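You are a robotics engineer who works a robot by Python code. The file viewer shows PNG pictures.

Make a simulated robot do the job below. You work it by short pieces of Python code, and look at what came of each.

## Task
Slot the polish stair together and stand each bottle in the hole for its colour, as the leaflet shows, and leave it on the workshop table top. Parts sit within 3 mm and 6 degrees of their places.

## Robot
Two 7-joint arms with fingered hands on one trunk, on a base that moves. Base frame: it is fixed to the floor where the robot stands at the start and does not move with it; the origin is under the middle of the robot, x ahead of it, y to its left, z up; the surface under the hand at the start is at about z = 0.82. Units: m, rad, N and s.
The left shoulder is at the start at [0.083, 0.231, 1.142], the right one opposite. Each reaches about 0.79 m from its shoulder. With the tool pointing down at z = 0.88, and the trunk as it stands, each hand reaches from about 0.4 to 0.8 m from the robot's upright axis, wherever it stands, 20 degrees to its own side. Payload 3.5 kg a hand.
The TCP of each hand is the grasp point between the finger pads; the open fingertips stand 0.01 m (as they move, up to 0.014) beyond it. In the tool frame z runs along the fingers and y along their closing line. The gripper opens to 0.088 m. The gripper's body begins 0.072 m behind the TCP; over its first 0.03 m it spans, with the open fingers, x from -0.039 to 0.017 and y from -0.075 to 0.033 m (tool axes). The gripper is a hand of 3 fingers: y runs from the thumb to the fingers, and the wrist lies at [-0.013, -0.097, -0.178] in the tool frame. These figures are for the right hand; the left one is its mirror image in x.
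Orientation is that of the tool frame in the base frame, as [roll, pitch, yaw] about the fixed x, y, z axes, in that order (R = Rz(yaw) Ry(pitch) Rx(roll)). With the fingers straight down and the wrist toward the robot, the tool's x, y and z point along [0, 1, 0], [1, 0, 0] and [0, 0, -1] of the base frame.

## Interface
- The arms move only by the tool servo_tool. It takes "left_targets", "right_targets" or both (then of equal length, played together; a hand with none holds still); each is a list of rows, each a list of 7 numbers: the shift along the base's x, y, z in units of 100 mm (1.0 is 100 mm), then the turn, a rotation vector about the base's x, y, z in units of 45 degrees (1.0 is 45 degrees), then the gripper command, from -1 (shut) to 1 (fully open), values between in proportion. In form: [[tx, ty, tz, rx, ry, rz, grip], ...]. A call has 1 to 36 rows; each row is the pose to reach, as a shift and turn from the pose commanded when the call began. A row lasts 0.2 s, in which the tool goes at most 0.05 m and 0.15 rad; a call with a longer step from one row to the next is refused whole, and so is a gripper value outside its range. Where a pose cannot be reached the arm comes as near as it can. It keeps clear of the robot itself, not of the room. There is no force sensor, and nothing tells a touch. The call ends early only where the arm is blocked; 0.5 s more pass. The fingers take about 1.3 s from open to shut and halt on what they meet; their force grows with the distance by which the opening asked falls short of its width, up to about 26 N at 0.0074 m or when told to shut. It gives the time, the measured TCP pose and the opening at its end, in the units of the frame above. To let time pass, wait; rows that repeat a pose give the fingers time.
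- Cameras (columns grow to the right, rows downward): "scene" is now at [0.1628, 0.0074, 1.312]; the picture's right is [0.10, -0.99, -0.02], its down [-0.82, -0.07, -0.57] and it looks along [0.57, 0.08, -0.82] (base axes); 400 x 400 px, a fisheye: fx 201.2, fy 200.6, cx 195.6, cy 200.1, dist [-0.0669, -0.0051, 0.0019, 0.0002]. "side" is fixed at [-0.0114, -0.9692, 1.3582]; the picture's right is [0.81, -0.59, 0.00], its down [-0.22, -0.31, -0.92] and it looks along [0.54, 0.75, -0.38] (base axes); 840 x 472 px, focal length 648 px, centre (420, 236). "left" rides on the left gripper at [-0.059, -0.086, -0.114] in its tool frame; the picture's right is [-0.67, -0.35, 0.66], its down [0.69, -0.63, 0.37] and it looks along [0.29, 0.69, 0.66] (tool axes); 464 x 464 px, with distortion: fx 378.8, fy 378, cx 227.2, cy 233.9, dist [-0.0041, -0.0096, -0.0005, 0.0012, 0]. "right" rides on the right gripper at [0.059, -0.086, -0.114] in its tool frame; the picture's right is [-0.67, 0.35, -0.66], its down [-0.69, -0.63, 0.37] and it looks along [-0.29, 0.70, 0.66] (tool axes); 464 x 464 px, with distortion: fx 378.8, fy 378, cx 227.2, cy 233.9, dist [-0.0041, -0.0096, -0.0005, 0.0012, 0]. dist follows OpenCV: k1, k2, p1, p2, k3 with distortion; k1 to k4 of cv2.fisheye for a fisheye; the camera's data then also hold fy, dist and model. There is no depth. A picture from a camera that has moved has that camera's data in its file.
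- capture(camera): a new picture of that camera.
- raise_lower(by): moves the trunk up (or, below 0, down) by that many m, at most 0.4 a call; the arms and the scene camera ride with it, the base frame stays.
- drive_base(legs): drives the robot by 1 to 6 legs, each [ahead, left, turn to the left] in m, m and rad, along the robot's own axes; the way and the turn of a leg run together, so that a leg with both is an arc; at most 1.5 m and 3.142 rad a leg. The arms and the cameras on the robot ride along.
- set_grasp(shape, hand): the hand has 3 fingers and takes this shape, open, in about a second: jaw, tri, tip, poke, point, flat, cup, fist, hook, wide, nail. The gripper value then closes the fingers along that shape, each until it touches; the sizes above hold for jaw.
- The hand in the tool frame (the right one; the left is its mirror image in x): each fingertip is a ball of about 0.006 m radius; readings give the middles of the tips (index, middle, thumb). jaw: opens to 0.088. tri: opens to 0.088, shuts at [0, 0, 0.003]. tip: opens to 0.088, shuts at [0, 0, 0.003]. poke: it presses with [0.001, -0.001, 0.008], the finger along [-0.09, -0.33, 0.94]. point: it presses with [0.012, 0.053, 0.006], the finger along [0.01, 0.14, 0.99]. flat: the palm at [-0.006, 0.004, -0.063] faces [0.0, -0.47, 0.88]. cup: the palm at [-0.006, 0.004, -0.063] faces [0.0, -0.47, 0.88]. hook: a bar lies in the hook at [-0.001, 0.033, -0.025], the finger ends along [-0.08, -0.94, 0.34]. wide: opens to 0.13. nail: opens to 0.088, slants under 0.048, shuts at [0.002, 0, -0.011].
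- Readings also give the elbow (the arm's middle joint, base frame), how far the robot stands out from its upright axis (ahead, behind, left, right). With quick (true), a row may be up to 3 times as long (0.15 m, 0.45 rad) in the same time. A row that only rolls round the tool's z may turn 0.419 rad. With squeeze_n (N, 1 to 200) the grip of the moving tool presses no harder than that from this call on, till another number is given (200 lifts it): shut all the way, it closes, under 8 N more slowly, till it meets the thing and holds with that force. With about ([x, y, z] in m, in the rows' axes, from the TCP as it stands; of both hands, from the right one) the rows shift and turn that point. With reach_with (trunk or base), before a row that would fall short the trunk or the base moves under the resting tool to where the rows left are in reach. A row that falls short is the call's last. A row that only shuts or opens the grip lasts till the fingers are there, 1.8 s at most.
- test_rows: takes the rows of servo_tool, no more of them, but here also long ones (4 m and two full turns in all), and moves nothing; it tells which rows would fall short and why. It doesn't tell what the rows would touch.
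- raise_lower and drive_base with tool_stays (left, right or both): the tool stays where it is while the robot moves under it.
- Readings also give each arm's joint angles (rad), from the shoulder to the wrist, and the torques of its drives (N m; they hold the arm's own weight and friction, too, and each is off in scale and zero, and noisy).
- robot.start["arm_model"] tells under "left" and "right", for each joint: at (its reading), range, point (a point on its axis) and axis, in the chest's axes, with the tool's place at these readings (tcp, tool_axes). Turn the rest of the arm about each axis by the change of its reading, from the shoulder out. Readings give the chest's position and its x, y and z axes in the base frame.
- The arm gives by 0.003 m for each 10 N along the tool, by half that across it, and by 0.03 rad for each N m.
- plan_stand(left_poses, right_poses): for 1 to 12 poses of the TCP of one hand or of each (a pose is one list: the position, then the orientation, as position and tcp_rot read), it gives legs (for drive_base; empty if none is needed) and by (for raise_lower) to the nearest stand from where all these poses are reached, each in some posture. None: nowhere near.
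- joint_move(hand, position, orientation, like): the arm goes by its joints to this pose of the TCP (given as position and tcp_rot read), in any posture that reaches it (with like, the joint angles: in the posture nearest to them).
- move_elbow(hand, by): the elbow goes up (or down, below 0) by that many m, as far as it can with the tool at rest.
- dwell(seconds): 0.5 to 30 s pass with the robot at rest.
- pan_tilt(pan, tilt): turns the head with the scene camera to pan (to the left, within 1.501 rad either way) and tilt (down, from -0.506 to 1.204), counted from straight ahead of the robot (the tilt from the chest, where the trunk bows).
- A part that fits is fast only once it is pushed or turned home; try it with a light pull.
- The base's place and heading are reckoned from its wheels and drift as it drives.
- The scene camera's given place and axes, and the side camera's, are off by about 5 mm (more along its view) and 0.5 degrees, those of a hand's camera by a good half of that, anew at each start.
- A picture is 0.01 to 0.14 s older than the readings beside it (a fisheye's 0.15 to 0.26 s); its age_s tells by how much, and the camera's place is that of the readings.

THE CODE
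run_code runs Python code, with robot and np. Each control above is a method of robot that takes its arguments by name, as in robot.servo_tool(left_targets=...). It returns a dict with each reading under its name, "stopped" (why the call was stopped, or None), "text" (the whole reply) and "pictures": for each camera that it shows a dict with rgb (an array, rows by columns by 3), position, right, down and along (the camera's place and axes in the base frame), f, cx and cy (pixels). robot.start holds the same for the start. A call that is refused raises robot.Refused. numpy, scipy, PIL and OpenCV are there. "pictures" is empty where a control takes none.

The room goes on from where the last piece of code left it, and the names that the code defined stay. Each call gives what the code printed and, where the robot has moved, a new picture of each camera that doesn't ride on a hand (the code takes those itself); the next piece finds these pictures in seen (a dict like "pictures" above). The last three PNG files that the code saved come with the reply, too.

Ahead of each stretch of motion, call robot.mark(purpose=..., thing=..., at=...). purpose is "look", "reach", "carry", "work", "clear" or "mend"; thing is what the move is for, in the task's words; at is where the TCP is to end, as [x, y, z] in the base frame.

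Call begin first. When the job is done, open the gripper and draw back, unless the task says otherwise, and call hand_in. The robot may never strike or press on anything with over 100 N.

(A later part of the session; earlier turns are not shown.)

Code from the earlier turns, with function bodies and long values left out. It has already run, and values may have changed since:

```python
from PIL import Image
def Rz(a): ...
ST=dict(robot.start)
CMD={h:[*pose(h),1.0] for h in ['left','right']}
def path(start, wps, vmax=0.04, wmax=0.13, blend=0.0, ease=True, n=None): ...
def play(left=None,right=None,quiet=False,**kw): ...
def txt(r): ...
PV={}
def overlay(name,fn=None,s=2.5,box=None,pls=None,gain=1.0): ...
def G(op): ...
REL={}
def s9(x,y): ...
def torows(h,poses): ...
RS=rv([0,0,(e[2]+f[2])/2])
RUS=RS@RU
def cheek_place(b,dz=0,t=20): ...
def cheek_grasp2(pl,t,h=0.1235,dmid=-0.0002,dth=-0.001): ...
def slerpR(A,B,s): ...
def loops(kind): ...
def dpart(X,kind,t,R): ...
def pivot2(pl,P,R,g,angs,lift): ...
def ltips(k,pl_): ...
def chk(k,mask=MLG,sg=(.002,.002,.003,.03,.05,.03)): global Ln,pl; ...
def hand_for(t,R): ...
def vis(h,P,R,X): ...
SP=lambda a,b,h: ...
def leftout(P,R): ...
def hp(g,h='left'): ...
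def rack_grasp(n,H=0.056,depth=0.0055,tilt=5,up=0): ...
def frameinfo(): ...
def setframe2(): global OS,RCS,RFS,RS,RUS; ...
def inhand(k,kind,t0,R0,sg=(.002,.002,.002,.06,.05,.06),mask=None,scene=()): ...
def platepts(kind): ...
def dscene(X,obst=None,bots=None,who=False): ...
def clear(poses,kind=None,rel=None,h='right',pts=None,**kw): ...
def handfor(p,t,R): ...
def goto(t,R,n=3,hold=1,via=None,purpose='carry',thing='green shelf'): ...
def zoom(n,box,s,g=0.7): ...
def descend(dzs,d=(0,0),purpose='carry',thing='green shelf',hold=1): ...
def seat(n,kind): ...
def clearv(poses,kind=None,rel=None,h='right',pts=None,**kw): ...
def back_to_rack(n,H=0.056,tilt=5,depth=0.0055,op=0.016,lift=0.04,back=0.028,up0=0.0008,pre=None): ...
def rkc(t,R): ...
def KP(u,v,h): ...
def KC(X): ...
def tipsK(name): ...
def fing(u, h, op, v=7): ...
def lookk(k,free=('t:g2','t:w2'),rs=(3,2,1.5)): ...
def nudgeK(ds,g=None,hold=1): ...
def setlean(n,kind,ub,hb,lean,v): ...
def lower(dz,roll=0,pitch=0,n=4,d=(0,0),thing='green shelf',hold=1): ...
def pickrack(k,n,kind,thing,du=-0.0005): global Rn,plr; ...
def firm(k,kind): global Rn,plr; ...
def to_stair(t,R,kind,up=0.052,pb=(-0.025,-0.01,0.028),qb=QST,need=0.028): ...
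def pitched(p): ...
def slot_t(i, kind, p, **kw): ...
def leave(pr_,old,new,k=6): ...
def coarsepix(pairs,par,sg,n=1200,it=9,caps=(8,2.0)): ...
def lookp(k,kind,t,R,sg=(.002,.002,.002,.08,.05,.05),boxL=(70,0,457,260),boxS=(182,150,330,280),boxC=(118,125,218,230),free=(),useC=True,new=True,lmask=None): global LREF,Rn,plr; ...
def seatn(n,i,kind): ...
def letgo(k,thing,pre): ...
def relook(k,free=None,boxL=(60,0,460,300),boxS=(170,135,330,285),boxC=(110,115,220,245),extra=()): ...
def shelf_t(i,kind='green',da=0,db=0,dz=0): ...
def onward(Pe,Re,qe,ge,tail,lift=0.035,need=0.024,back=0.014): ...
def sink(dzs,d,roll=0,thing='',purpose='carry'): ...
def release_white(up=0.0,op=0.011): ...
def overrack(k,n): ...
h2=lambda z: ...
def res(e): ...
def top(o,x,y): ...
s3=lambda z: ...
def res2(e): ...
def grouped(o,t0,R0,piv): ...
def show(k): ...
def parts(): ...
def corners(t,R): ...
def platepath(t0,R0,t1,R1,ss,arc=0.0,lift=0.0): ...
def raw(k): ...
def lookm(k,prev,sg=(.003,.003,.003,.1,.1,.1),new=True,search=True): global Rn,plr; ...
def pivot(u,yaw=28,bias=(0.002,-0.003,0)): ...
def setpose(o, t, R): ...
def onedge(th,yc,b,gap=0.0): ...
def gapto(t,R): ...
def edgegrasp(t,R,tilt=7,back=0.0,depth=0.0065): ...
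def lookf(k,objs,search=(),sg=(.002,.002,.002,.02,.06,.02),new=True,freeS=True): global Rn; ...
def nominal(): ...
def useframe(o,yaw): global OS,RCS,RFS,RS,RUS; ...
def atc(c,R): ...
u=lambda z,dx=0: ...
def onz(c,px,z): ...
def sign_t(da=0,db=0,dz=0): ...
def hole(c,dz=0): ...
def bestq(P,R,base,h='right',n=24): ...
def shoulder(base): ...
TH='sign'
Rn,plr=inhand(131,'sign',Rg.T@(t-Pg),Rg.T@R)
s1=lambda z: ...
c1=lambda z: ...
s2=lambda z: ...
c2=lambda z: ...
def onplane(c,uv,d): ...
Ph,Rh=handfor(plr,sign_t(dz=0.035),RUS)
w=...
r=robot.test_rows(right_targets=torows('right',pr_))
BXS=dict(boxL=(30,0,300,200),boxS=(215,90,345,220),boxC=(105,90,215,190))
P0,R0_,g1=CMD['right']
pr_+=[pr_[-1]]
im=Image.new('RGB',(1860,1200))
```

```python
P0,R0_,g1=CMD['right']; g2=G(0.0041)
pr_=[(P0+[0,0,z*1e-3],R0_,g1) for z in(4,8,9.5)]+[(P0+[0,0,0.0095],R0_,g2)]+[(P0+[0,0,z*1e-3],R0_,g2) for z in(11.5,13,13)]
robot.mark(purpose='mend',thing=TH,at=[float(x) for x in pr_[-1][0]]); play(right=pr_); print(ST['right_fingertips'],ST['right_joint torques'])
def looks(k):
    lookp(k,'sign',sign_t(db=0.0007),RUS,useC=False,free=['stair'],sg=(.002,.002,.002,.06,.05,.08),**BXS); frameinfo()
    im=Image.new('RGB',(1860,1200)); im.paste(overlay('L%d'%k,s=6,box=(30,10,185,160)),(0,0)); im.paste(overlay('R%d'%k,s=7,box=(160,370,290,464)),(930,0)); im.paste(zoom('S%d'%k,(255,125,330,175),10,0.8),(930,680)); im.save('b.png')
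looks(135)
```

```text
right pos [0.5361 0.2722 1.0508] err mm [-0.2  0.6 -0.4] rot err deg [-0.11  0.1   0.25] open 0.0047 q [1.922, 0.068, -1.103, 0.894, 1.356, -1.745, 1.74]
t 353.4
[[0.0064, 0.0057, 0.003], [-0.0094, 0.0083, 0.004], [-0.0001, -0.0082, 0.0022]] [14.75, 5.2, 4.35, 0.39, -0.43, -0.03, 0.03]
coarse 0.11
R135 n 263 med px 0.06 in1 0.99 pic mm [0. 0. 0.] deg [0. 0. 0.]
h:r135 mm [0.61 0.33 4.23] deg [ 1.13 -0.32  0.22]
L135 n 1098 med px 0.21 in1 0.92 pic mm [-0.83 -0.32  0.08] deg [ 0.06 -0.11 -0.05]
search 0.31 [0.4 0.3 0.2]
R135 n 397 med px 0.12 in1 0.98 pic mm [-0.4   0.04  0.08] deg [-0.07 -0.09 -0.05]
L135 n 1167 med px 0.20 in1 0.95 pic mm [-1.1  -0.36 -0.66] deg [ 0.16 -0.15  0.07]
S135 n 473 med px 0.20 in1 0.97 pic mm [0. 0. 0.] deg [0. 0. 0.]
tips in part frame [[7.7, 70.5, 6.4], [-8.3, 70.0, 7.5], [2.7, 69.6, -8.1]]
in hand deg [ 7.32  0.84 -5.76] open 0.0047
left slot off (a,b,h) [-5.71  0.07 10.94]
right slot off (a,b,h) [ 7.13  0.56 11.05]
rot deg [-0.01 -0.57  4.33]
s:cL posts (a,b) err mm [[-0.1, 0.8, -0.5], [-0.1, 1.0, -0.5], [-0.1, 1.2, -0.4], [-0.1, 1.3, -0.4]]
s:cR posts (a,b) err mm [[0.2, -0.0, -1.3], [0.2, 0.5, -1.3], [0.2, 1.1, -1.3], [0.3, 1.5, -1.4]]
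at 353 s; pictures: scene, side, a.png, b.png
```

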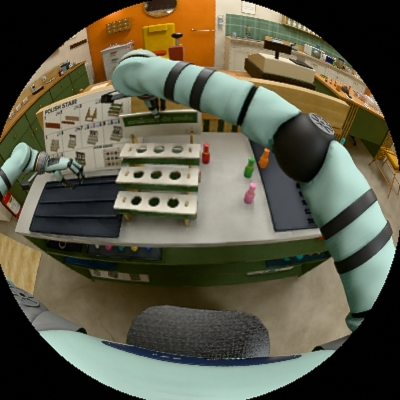

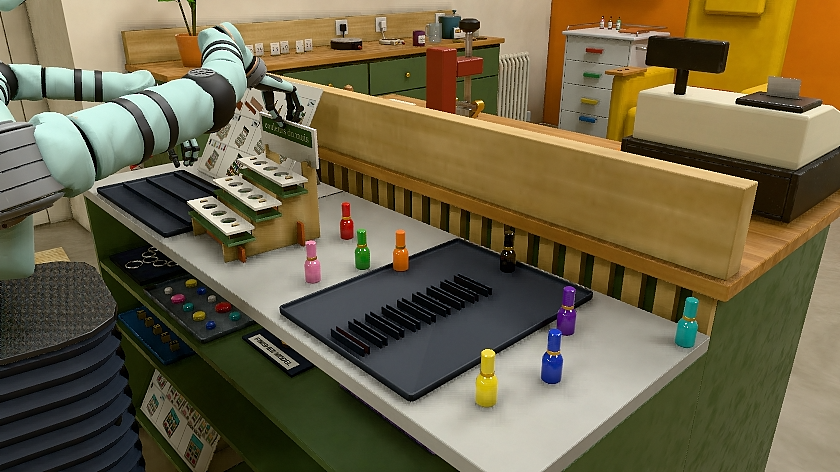

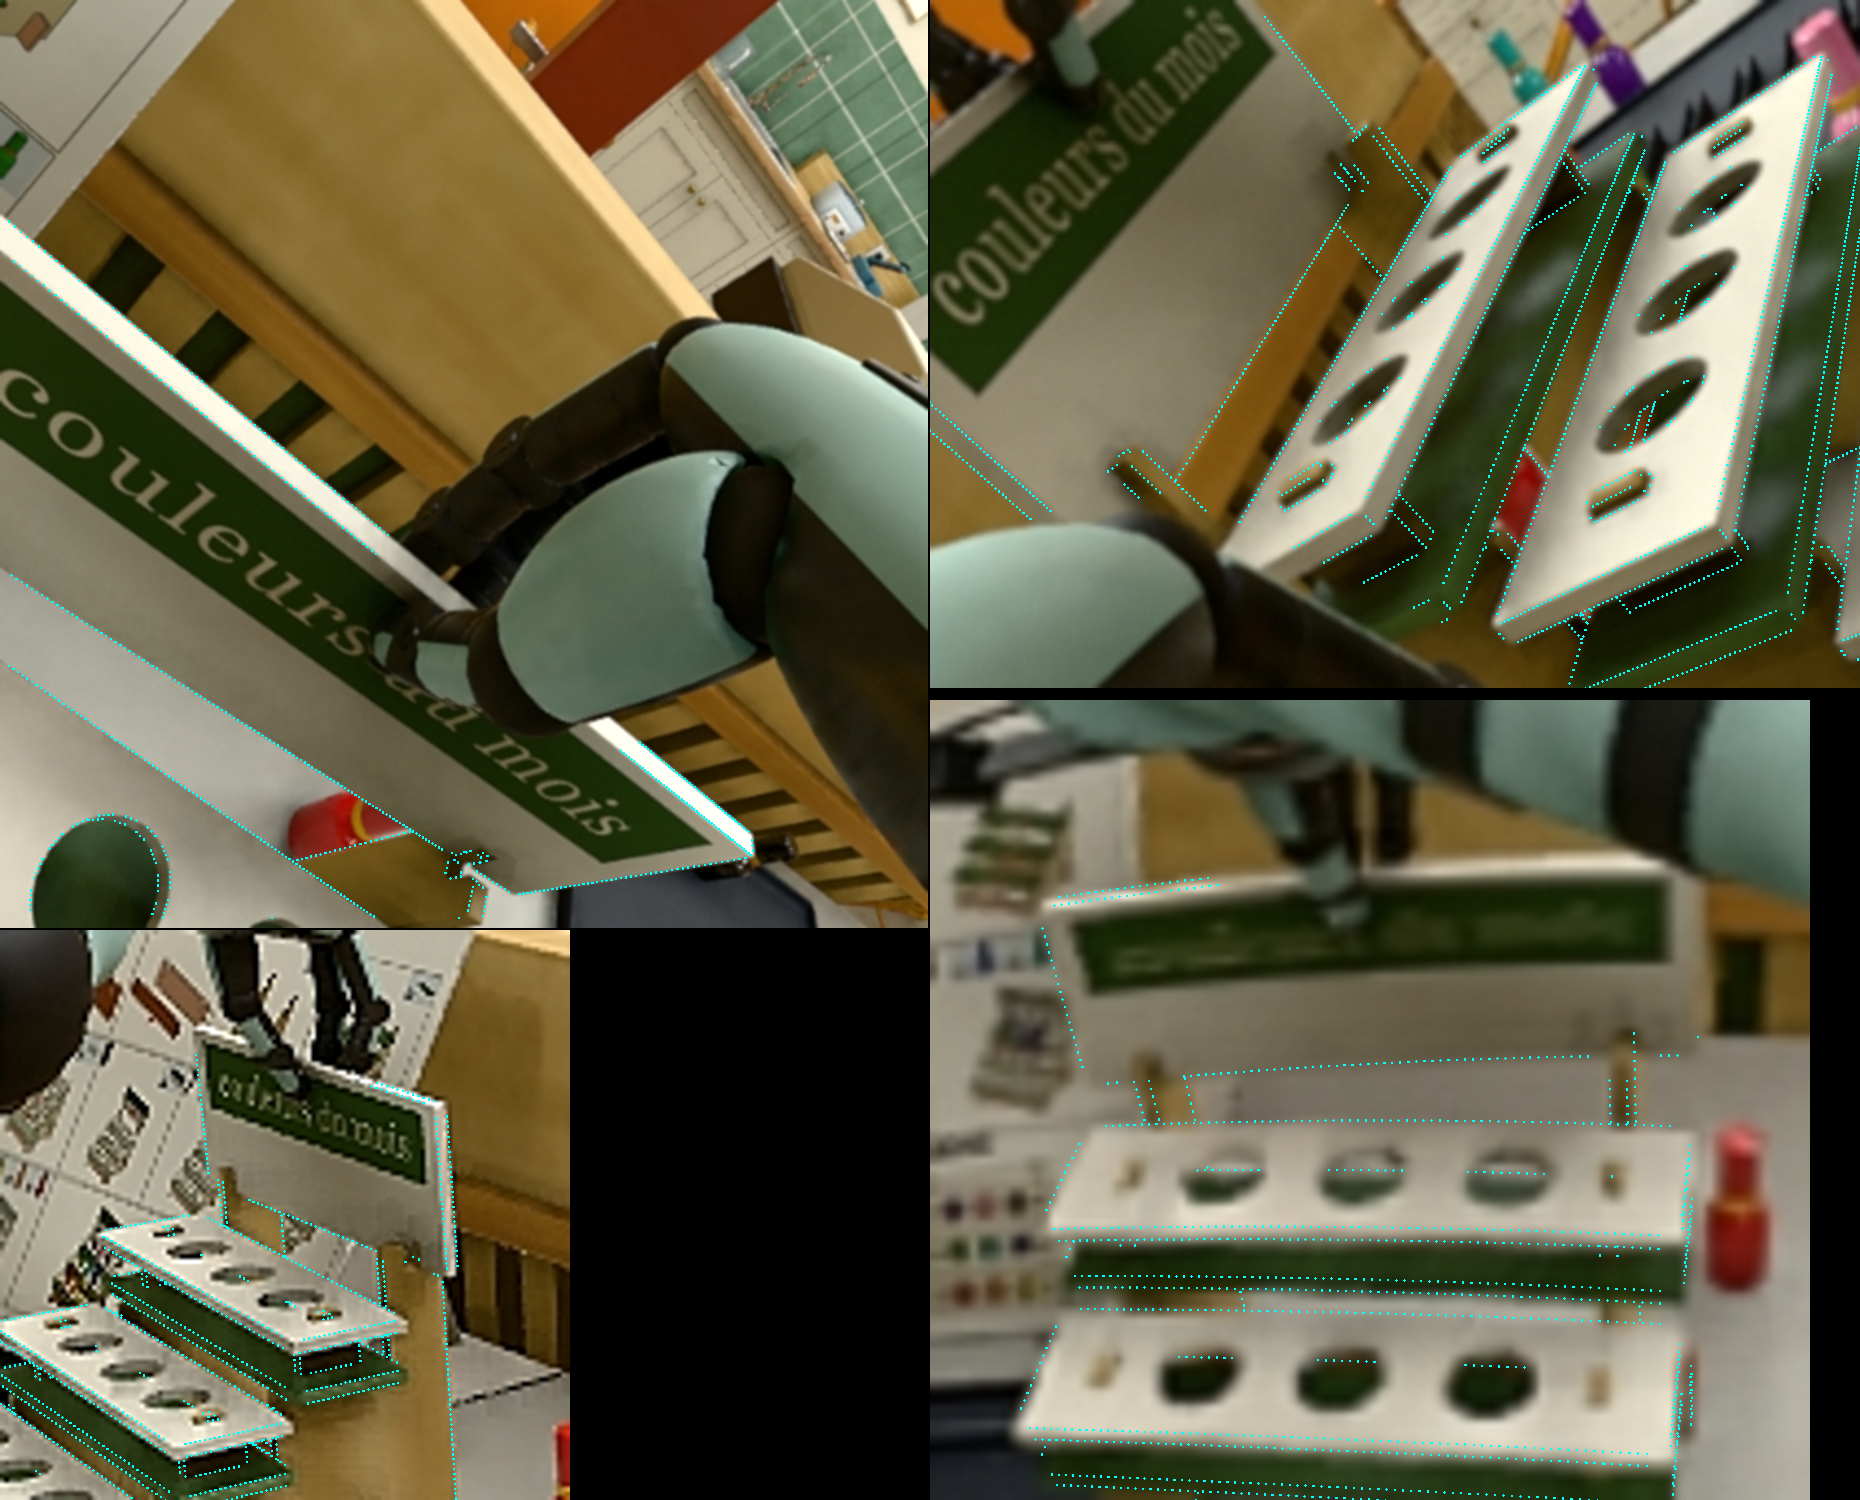

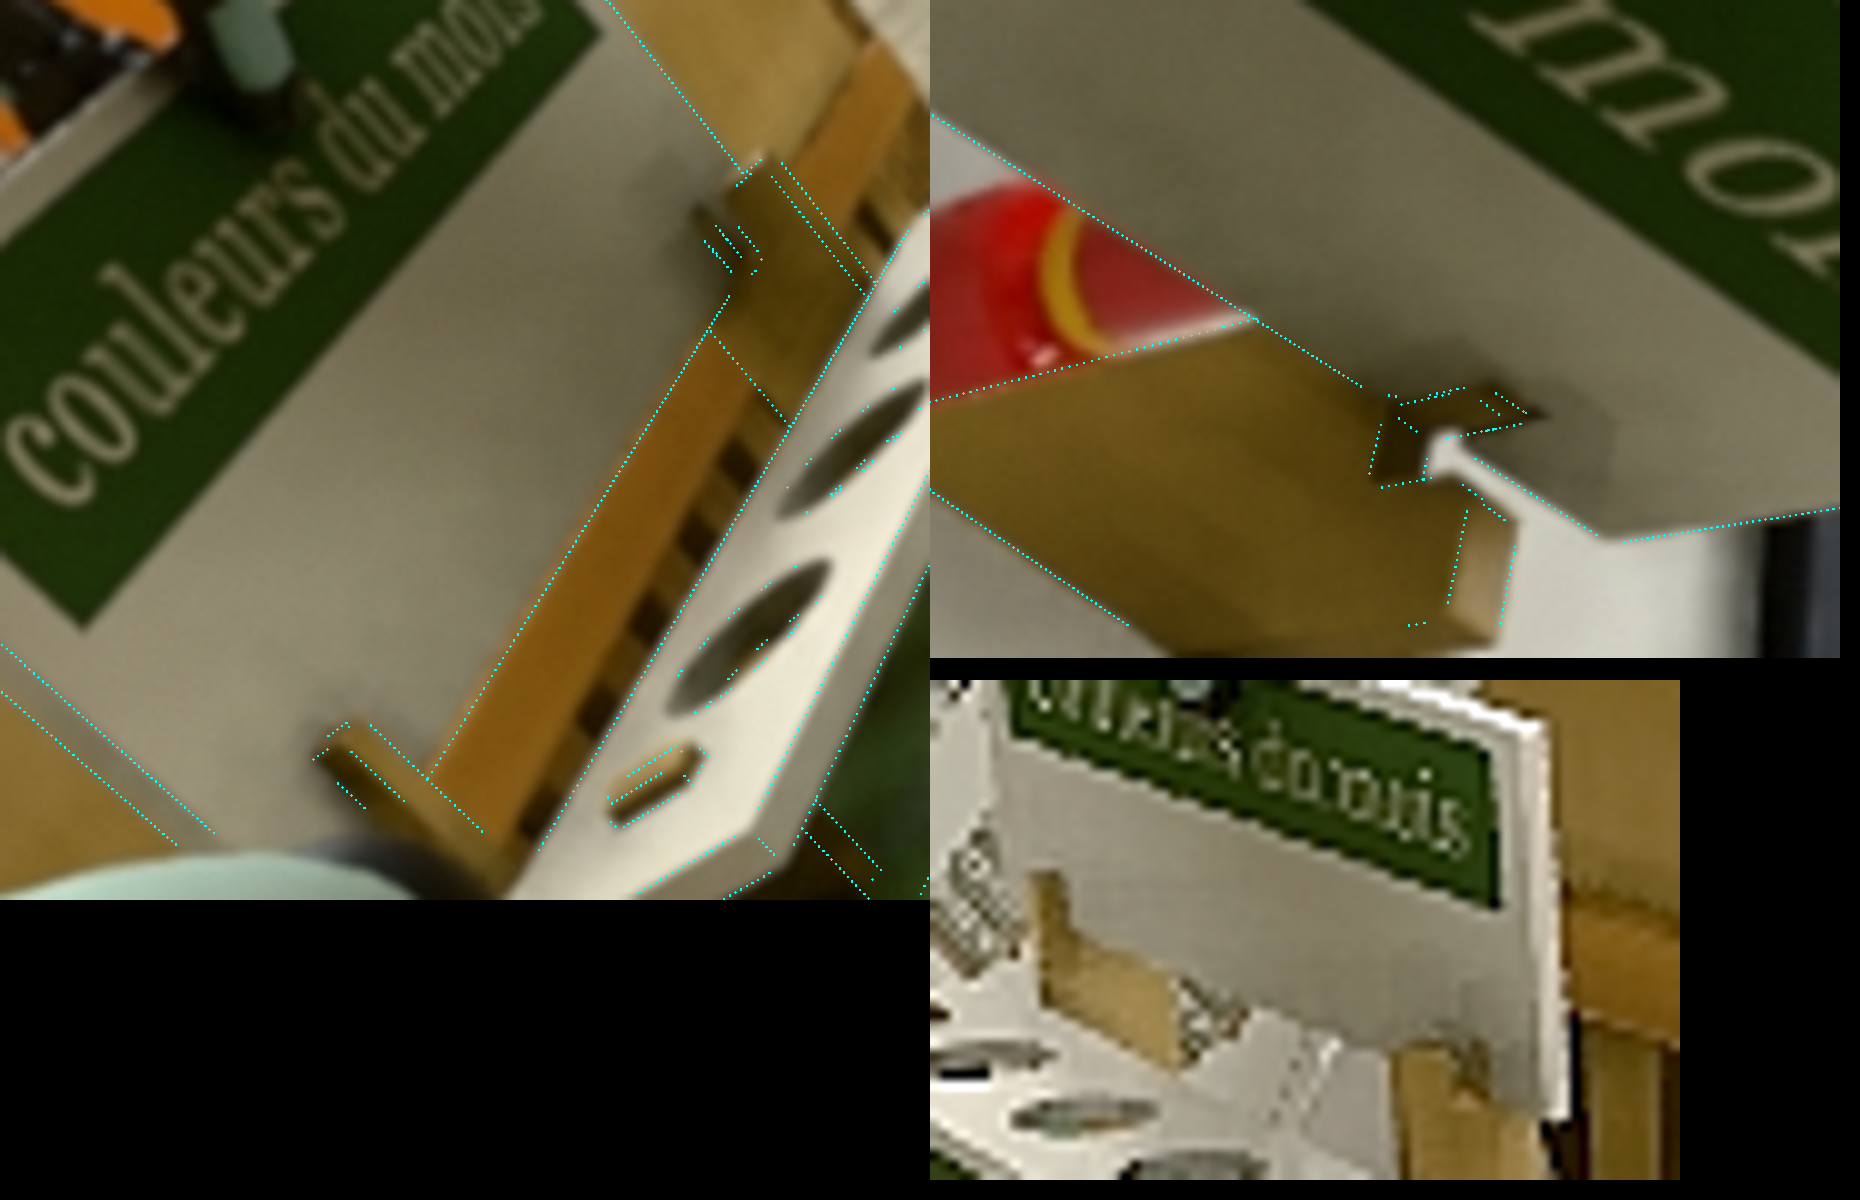

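```python
P0,R0_,_=CMD['right']; g1=G(0.0008)
pr_=[(P0,R0_,g1),(P0+[0,0,0.0015],R0_,g1),(P0+[0,0,0.003],R0_,g1),(P0+[0,0,0.003],R0_,g1)]
robot.mark(purpose='mend',thing=TH,at=[float(x) for x in pr_[-1][0]]); play(right=pr_); print(ST['right_fingertips'],ST['right_joint torques'])
looks(136)
```

```text
right pos [0.5359 0.2726 1.0536] err mm [-0.4  1.  -0.6] rot err deg [-0.11  0.1   0.25] open 0.0027 q [1.927, 0.068, -1.098, 0.885, 1.358, -1.745, 1.733]
t 354.5
[[0.0039, 0.0042, 0.003], [-0.01, 0.007, 0.0034], [-0.0009, -0.0053, 0.0018]] [15.2, 5.31, 4.35, 0.18, -0.48, -0.1, 0.03]
coarse 0.08
R136 n 272 med px 0.05 in1 0.99 pic mm [0. 0. 0.] deg [0. 0. 0.]
h:r136 mm [-0.33  0.21 -0.24] deg [ 1.73 -0.56  0.64]
L136 n 1081 med px 0.21 in1 0.93 pic mm [-1.45  0.24 -0.95] deg [ 0.12 -0.22  0.11]
search 0.32 [-1.3 -0.9 -0.5]
R136 n 398 med px 0.14 in1 0.98 pic mm [-1.09 -1.18  0.29] deg [-0.04  0.05 -0.15]
L136 n 1150 med px 0.19 in1 0.95 pic mm [-1.34  0.14 -0.71] deg [ 0.12 -0.2   0.08]
S136 n 471 med px 0.19 in1 0.97 pic mm [0. 0. 0.] deg [0. 0. 0.]
tips in part frame [[6.0, 69.8, 5.0], [-8.1, 69.9, 6.5], [2.1, 69.5, -5.0]]
in hand deg [ 9.    0.63 -5.26] open 0.0027
left slot off (a,b,h) [-6.54 -0.38 14.78]
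right slot off (a,b,h) [ 4.25 -0.04 14.76]
rot deg [-0.03  1.17  3.64]
s:cL posts (a,b) err mm [[0.1, 0.4, -0.7], [0.0, 0.5, -0.6], [-0.0, 0.6, -0.5], [-0.1, 0.7, -0.5]]
s:cR posts (a,b) err mm [[0.2, -0.5, -1.5], [0.1, 0.0, -1.4], [0.1, 0.5, -1.4], [0.1, 0.9, -1.3]]
at 355 s; pictures: scene, side, a.png, b.png
```

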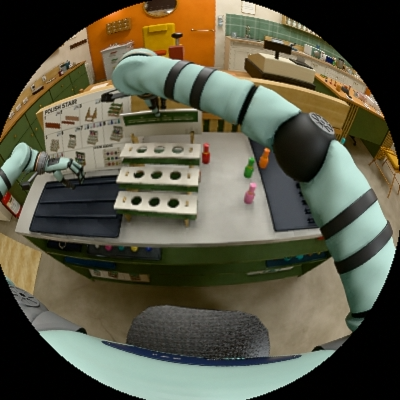

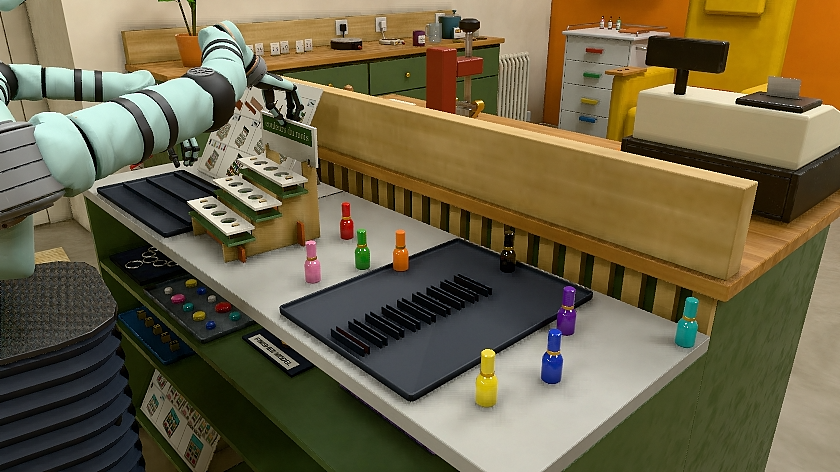

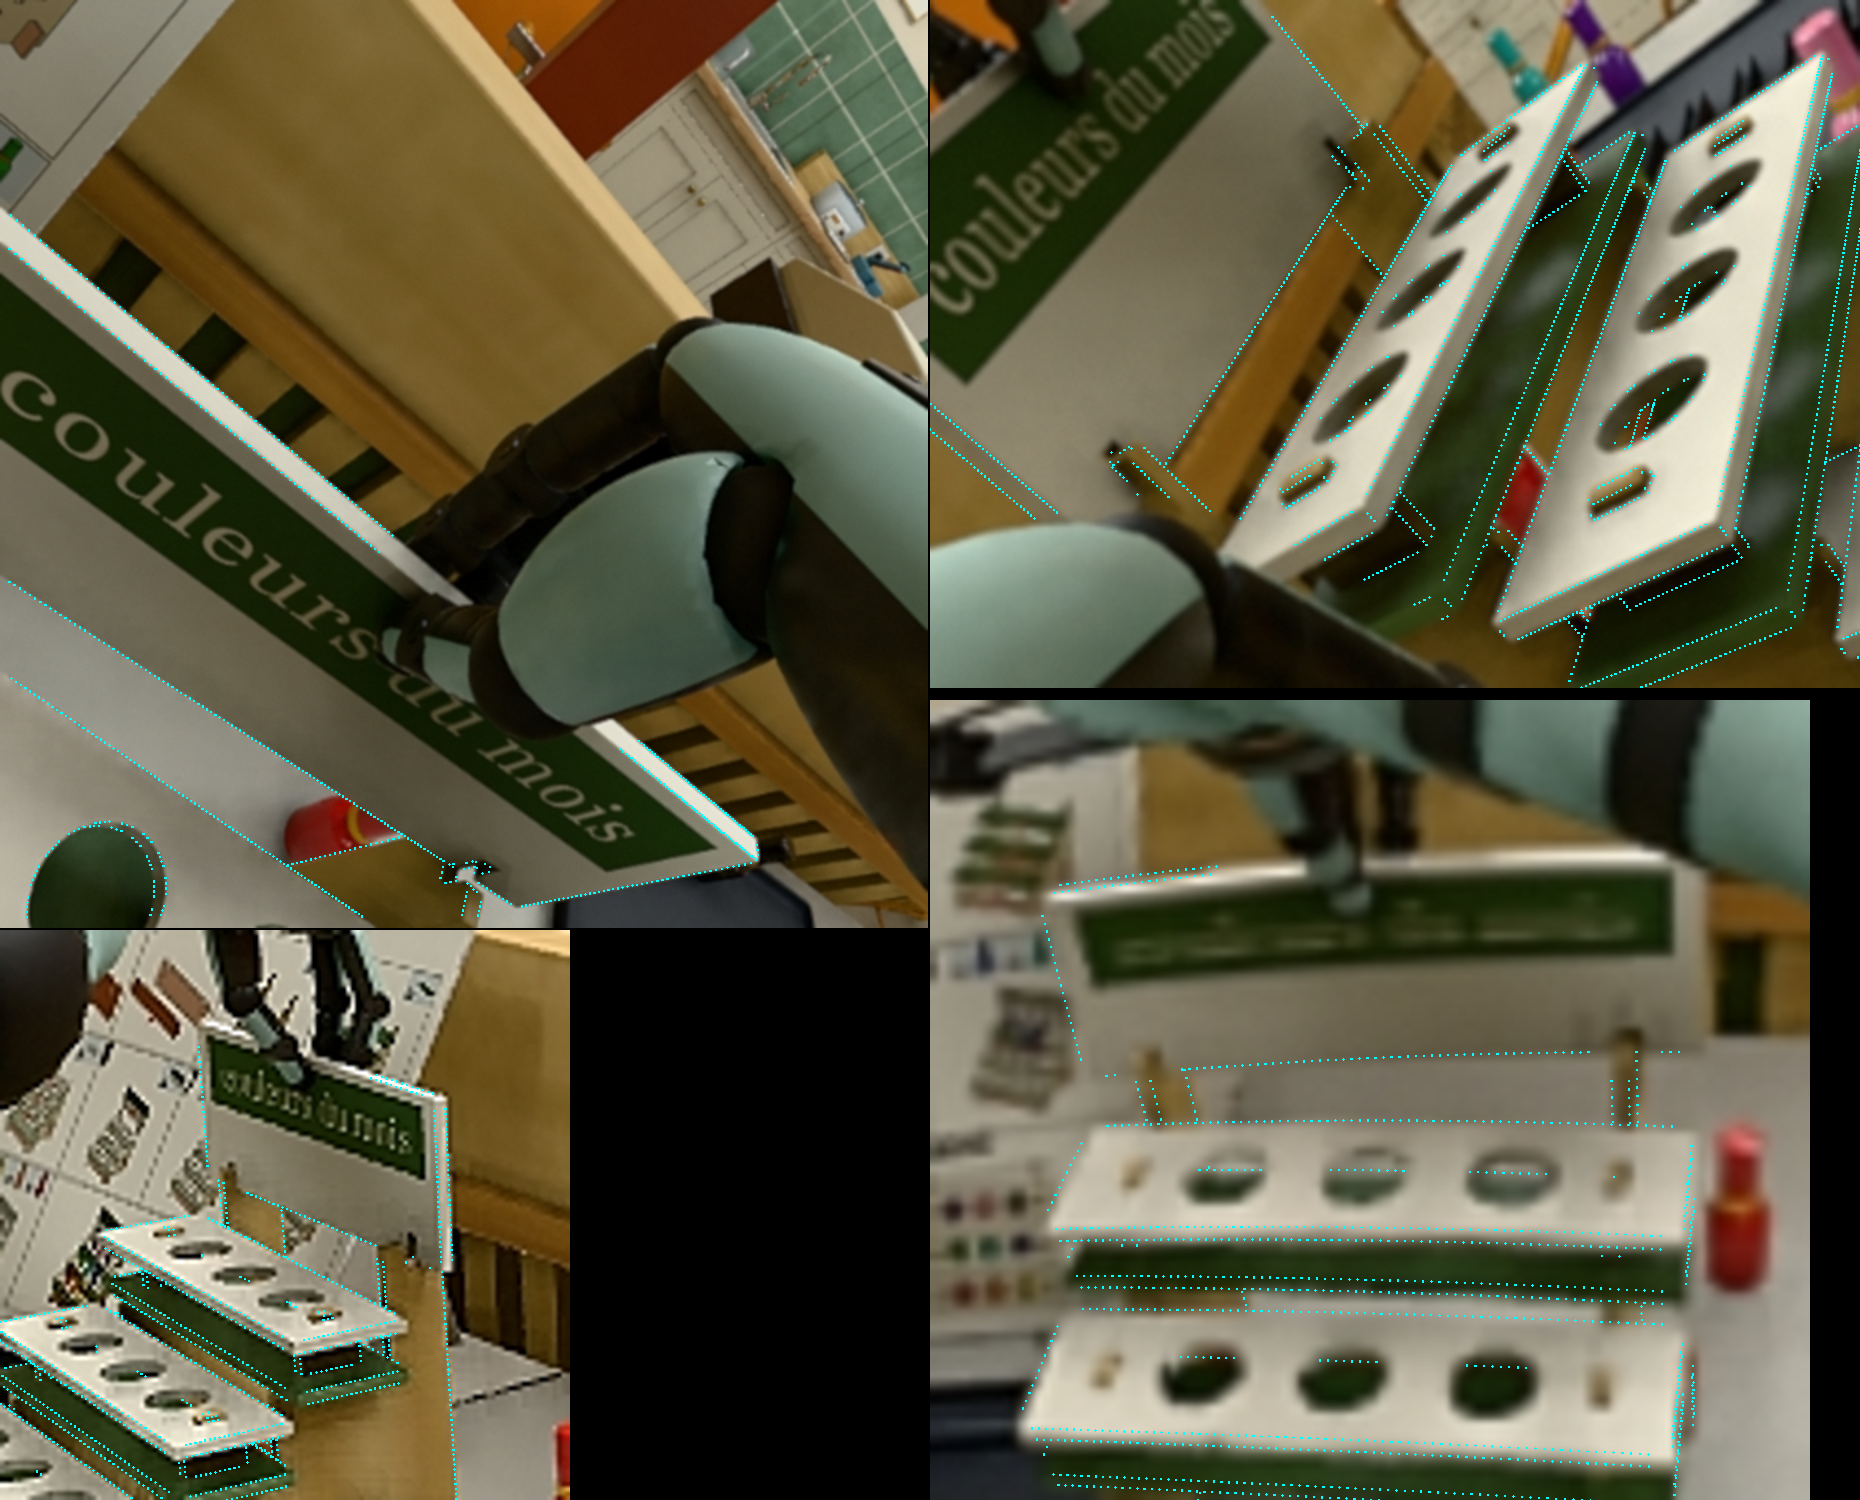

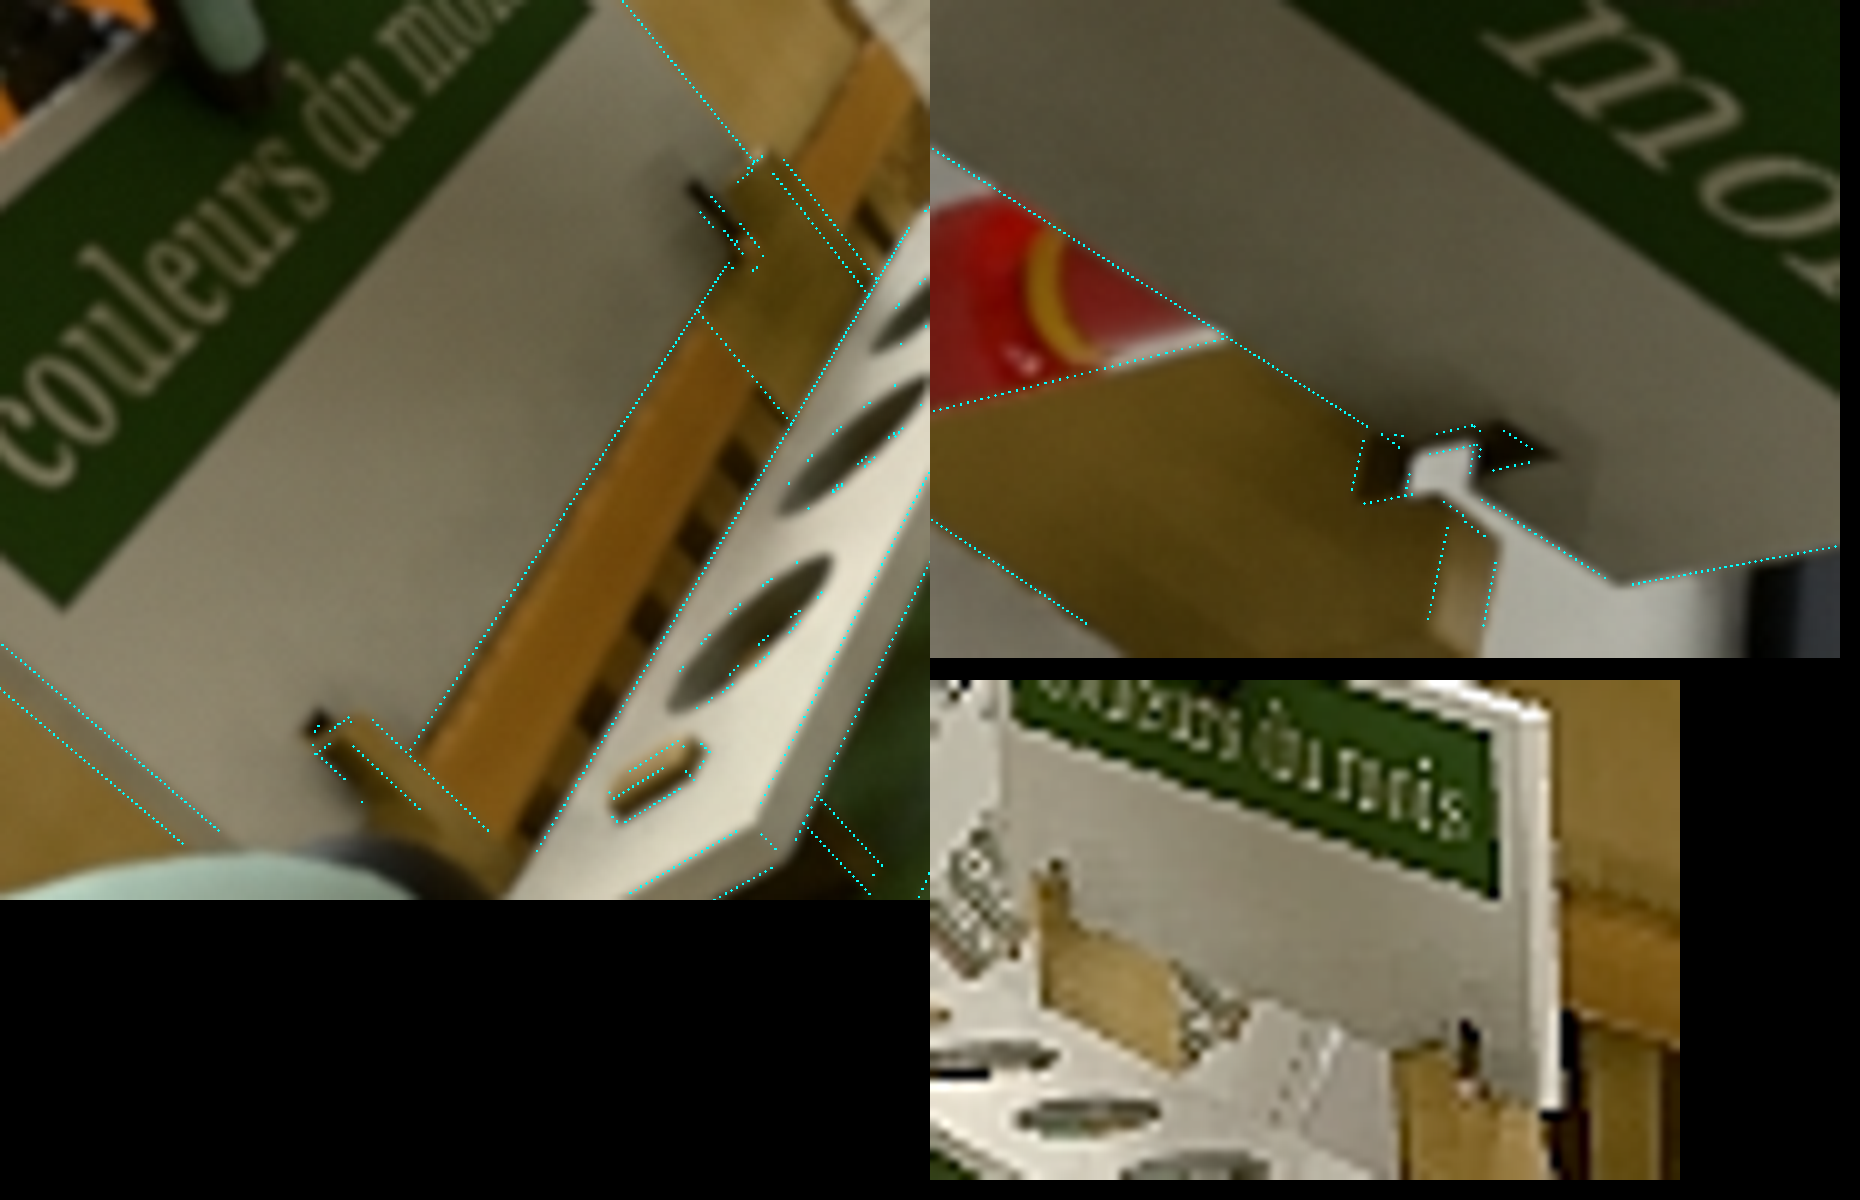

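```python
goto(sign_t(db=0.0008,dz=0.0142),Rz(-0.2)@RUS,n=4,thing=TH,purpose='mend'); print(ST['right_fingertips'])
looks(137)
```

```text
move mm [-0.24  0.33 -0.59]
right pos [0.5372 0.2718 1.0531] err mm [ 1.1 -0.1 -0.5] rot err deg [-0.22  0.02  0.03] open 0.0027 q [1.937, 0.044, -1.112, 0.864, 1.351, -1.791, 1.817]
t 355.7
[[0.0039, 0.0042, 0.003], [-0.01, 0.007, 0.0034], [-0.0009, -0.0053, 0.0018]]
coarse 0.09
R137 n 273 med px 0.08 in1 1.00 pic mm [0. 0. 0.] deg [0. 0. 0.]
h:r137 mm [0.89 0.01 0.14] deg [-0.23 -0.25 -0.08]
L137 n 1074 med px 0.20 in1 0.92 pic mm [-1.36  0.22 -0.47] deg [ 0.07 -0.2   0.05]
search 0.34 [-2.1 -0.7 -0.7]
R137 n 402 med px 0.10 in1 0.98 pic mm [-2.31 -1.83 -0.34] deg [-0.08 -0.   -0.19]
L137 n 1133 med px 0.19 in1 0.95 pic mm [-1.46 -0.02 -0.64] deg [ 0.14 -0.22  0.11]
S137 n 467 med px 0.19 in1 0.97 pic mm [0. 0. 0.] deg [0. 0. 0.]
tips in part frame [[6.1, 70.1, 4.7], [-8.0, 70.2, 6.2], [2.2, 69.8, -5.3]]
in hand deg [ 8.84  0.57 -5.49] open 0.0027
left slot off (a,b,h) [ 0.1  -0.82 13.76]
right slot off (a,b,h) [ 0.15 -0.82 14.15]
rot deg [-0.13 -0.25  0.02]
s:cL posts (a,b) err mm [[0.1, 0.4, -0.6], [0.1, 0.6, -0.6], [0.0, 0.7, -0.6], [0.0, 0.8, -0.6]]
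s:cR posts (a,b) err mm [[0.2, -0.4, -1.4], [0.2, 0.1, -1.4], [0.2, 0.6, -1.5], [0.2, 1.0, -1.5]]
at 356 s; pictures: scene, side, a.png, b.png
```

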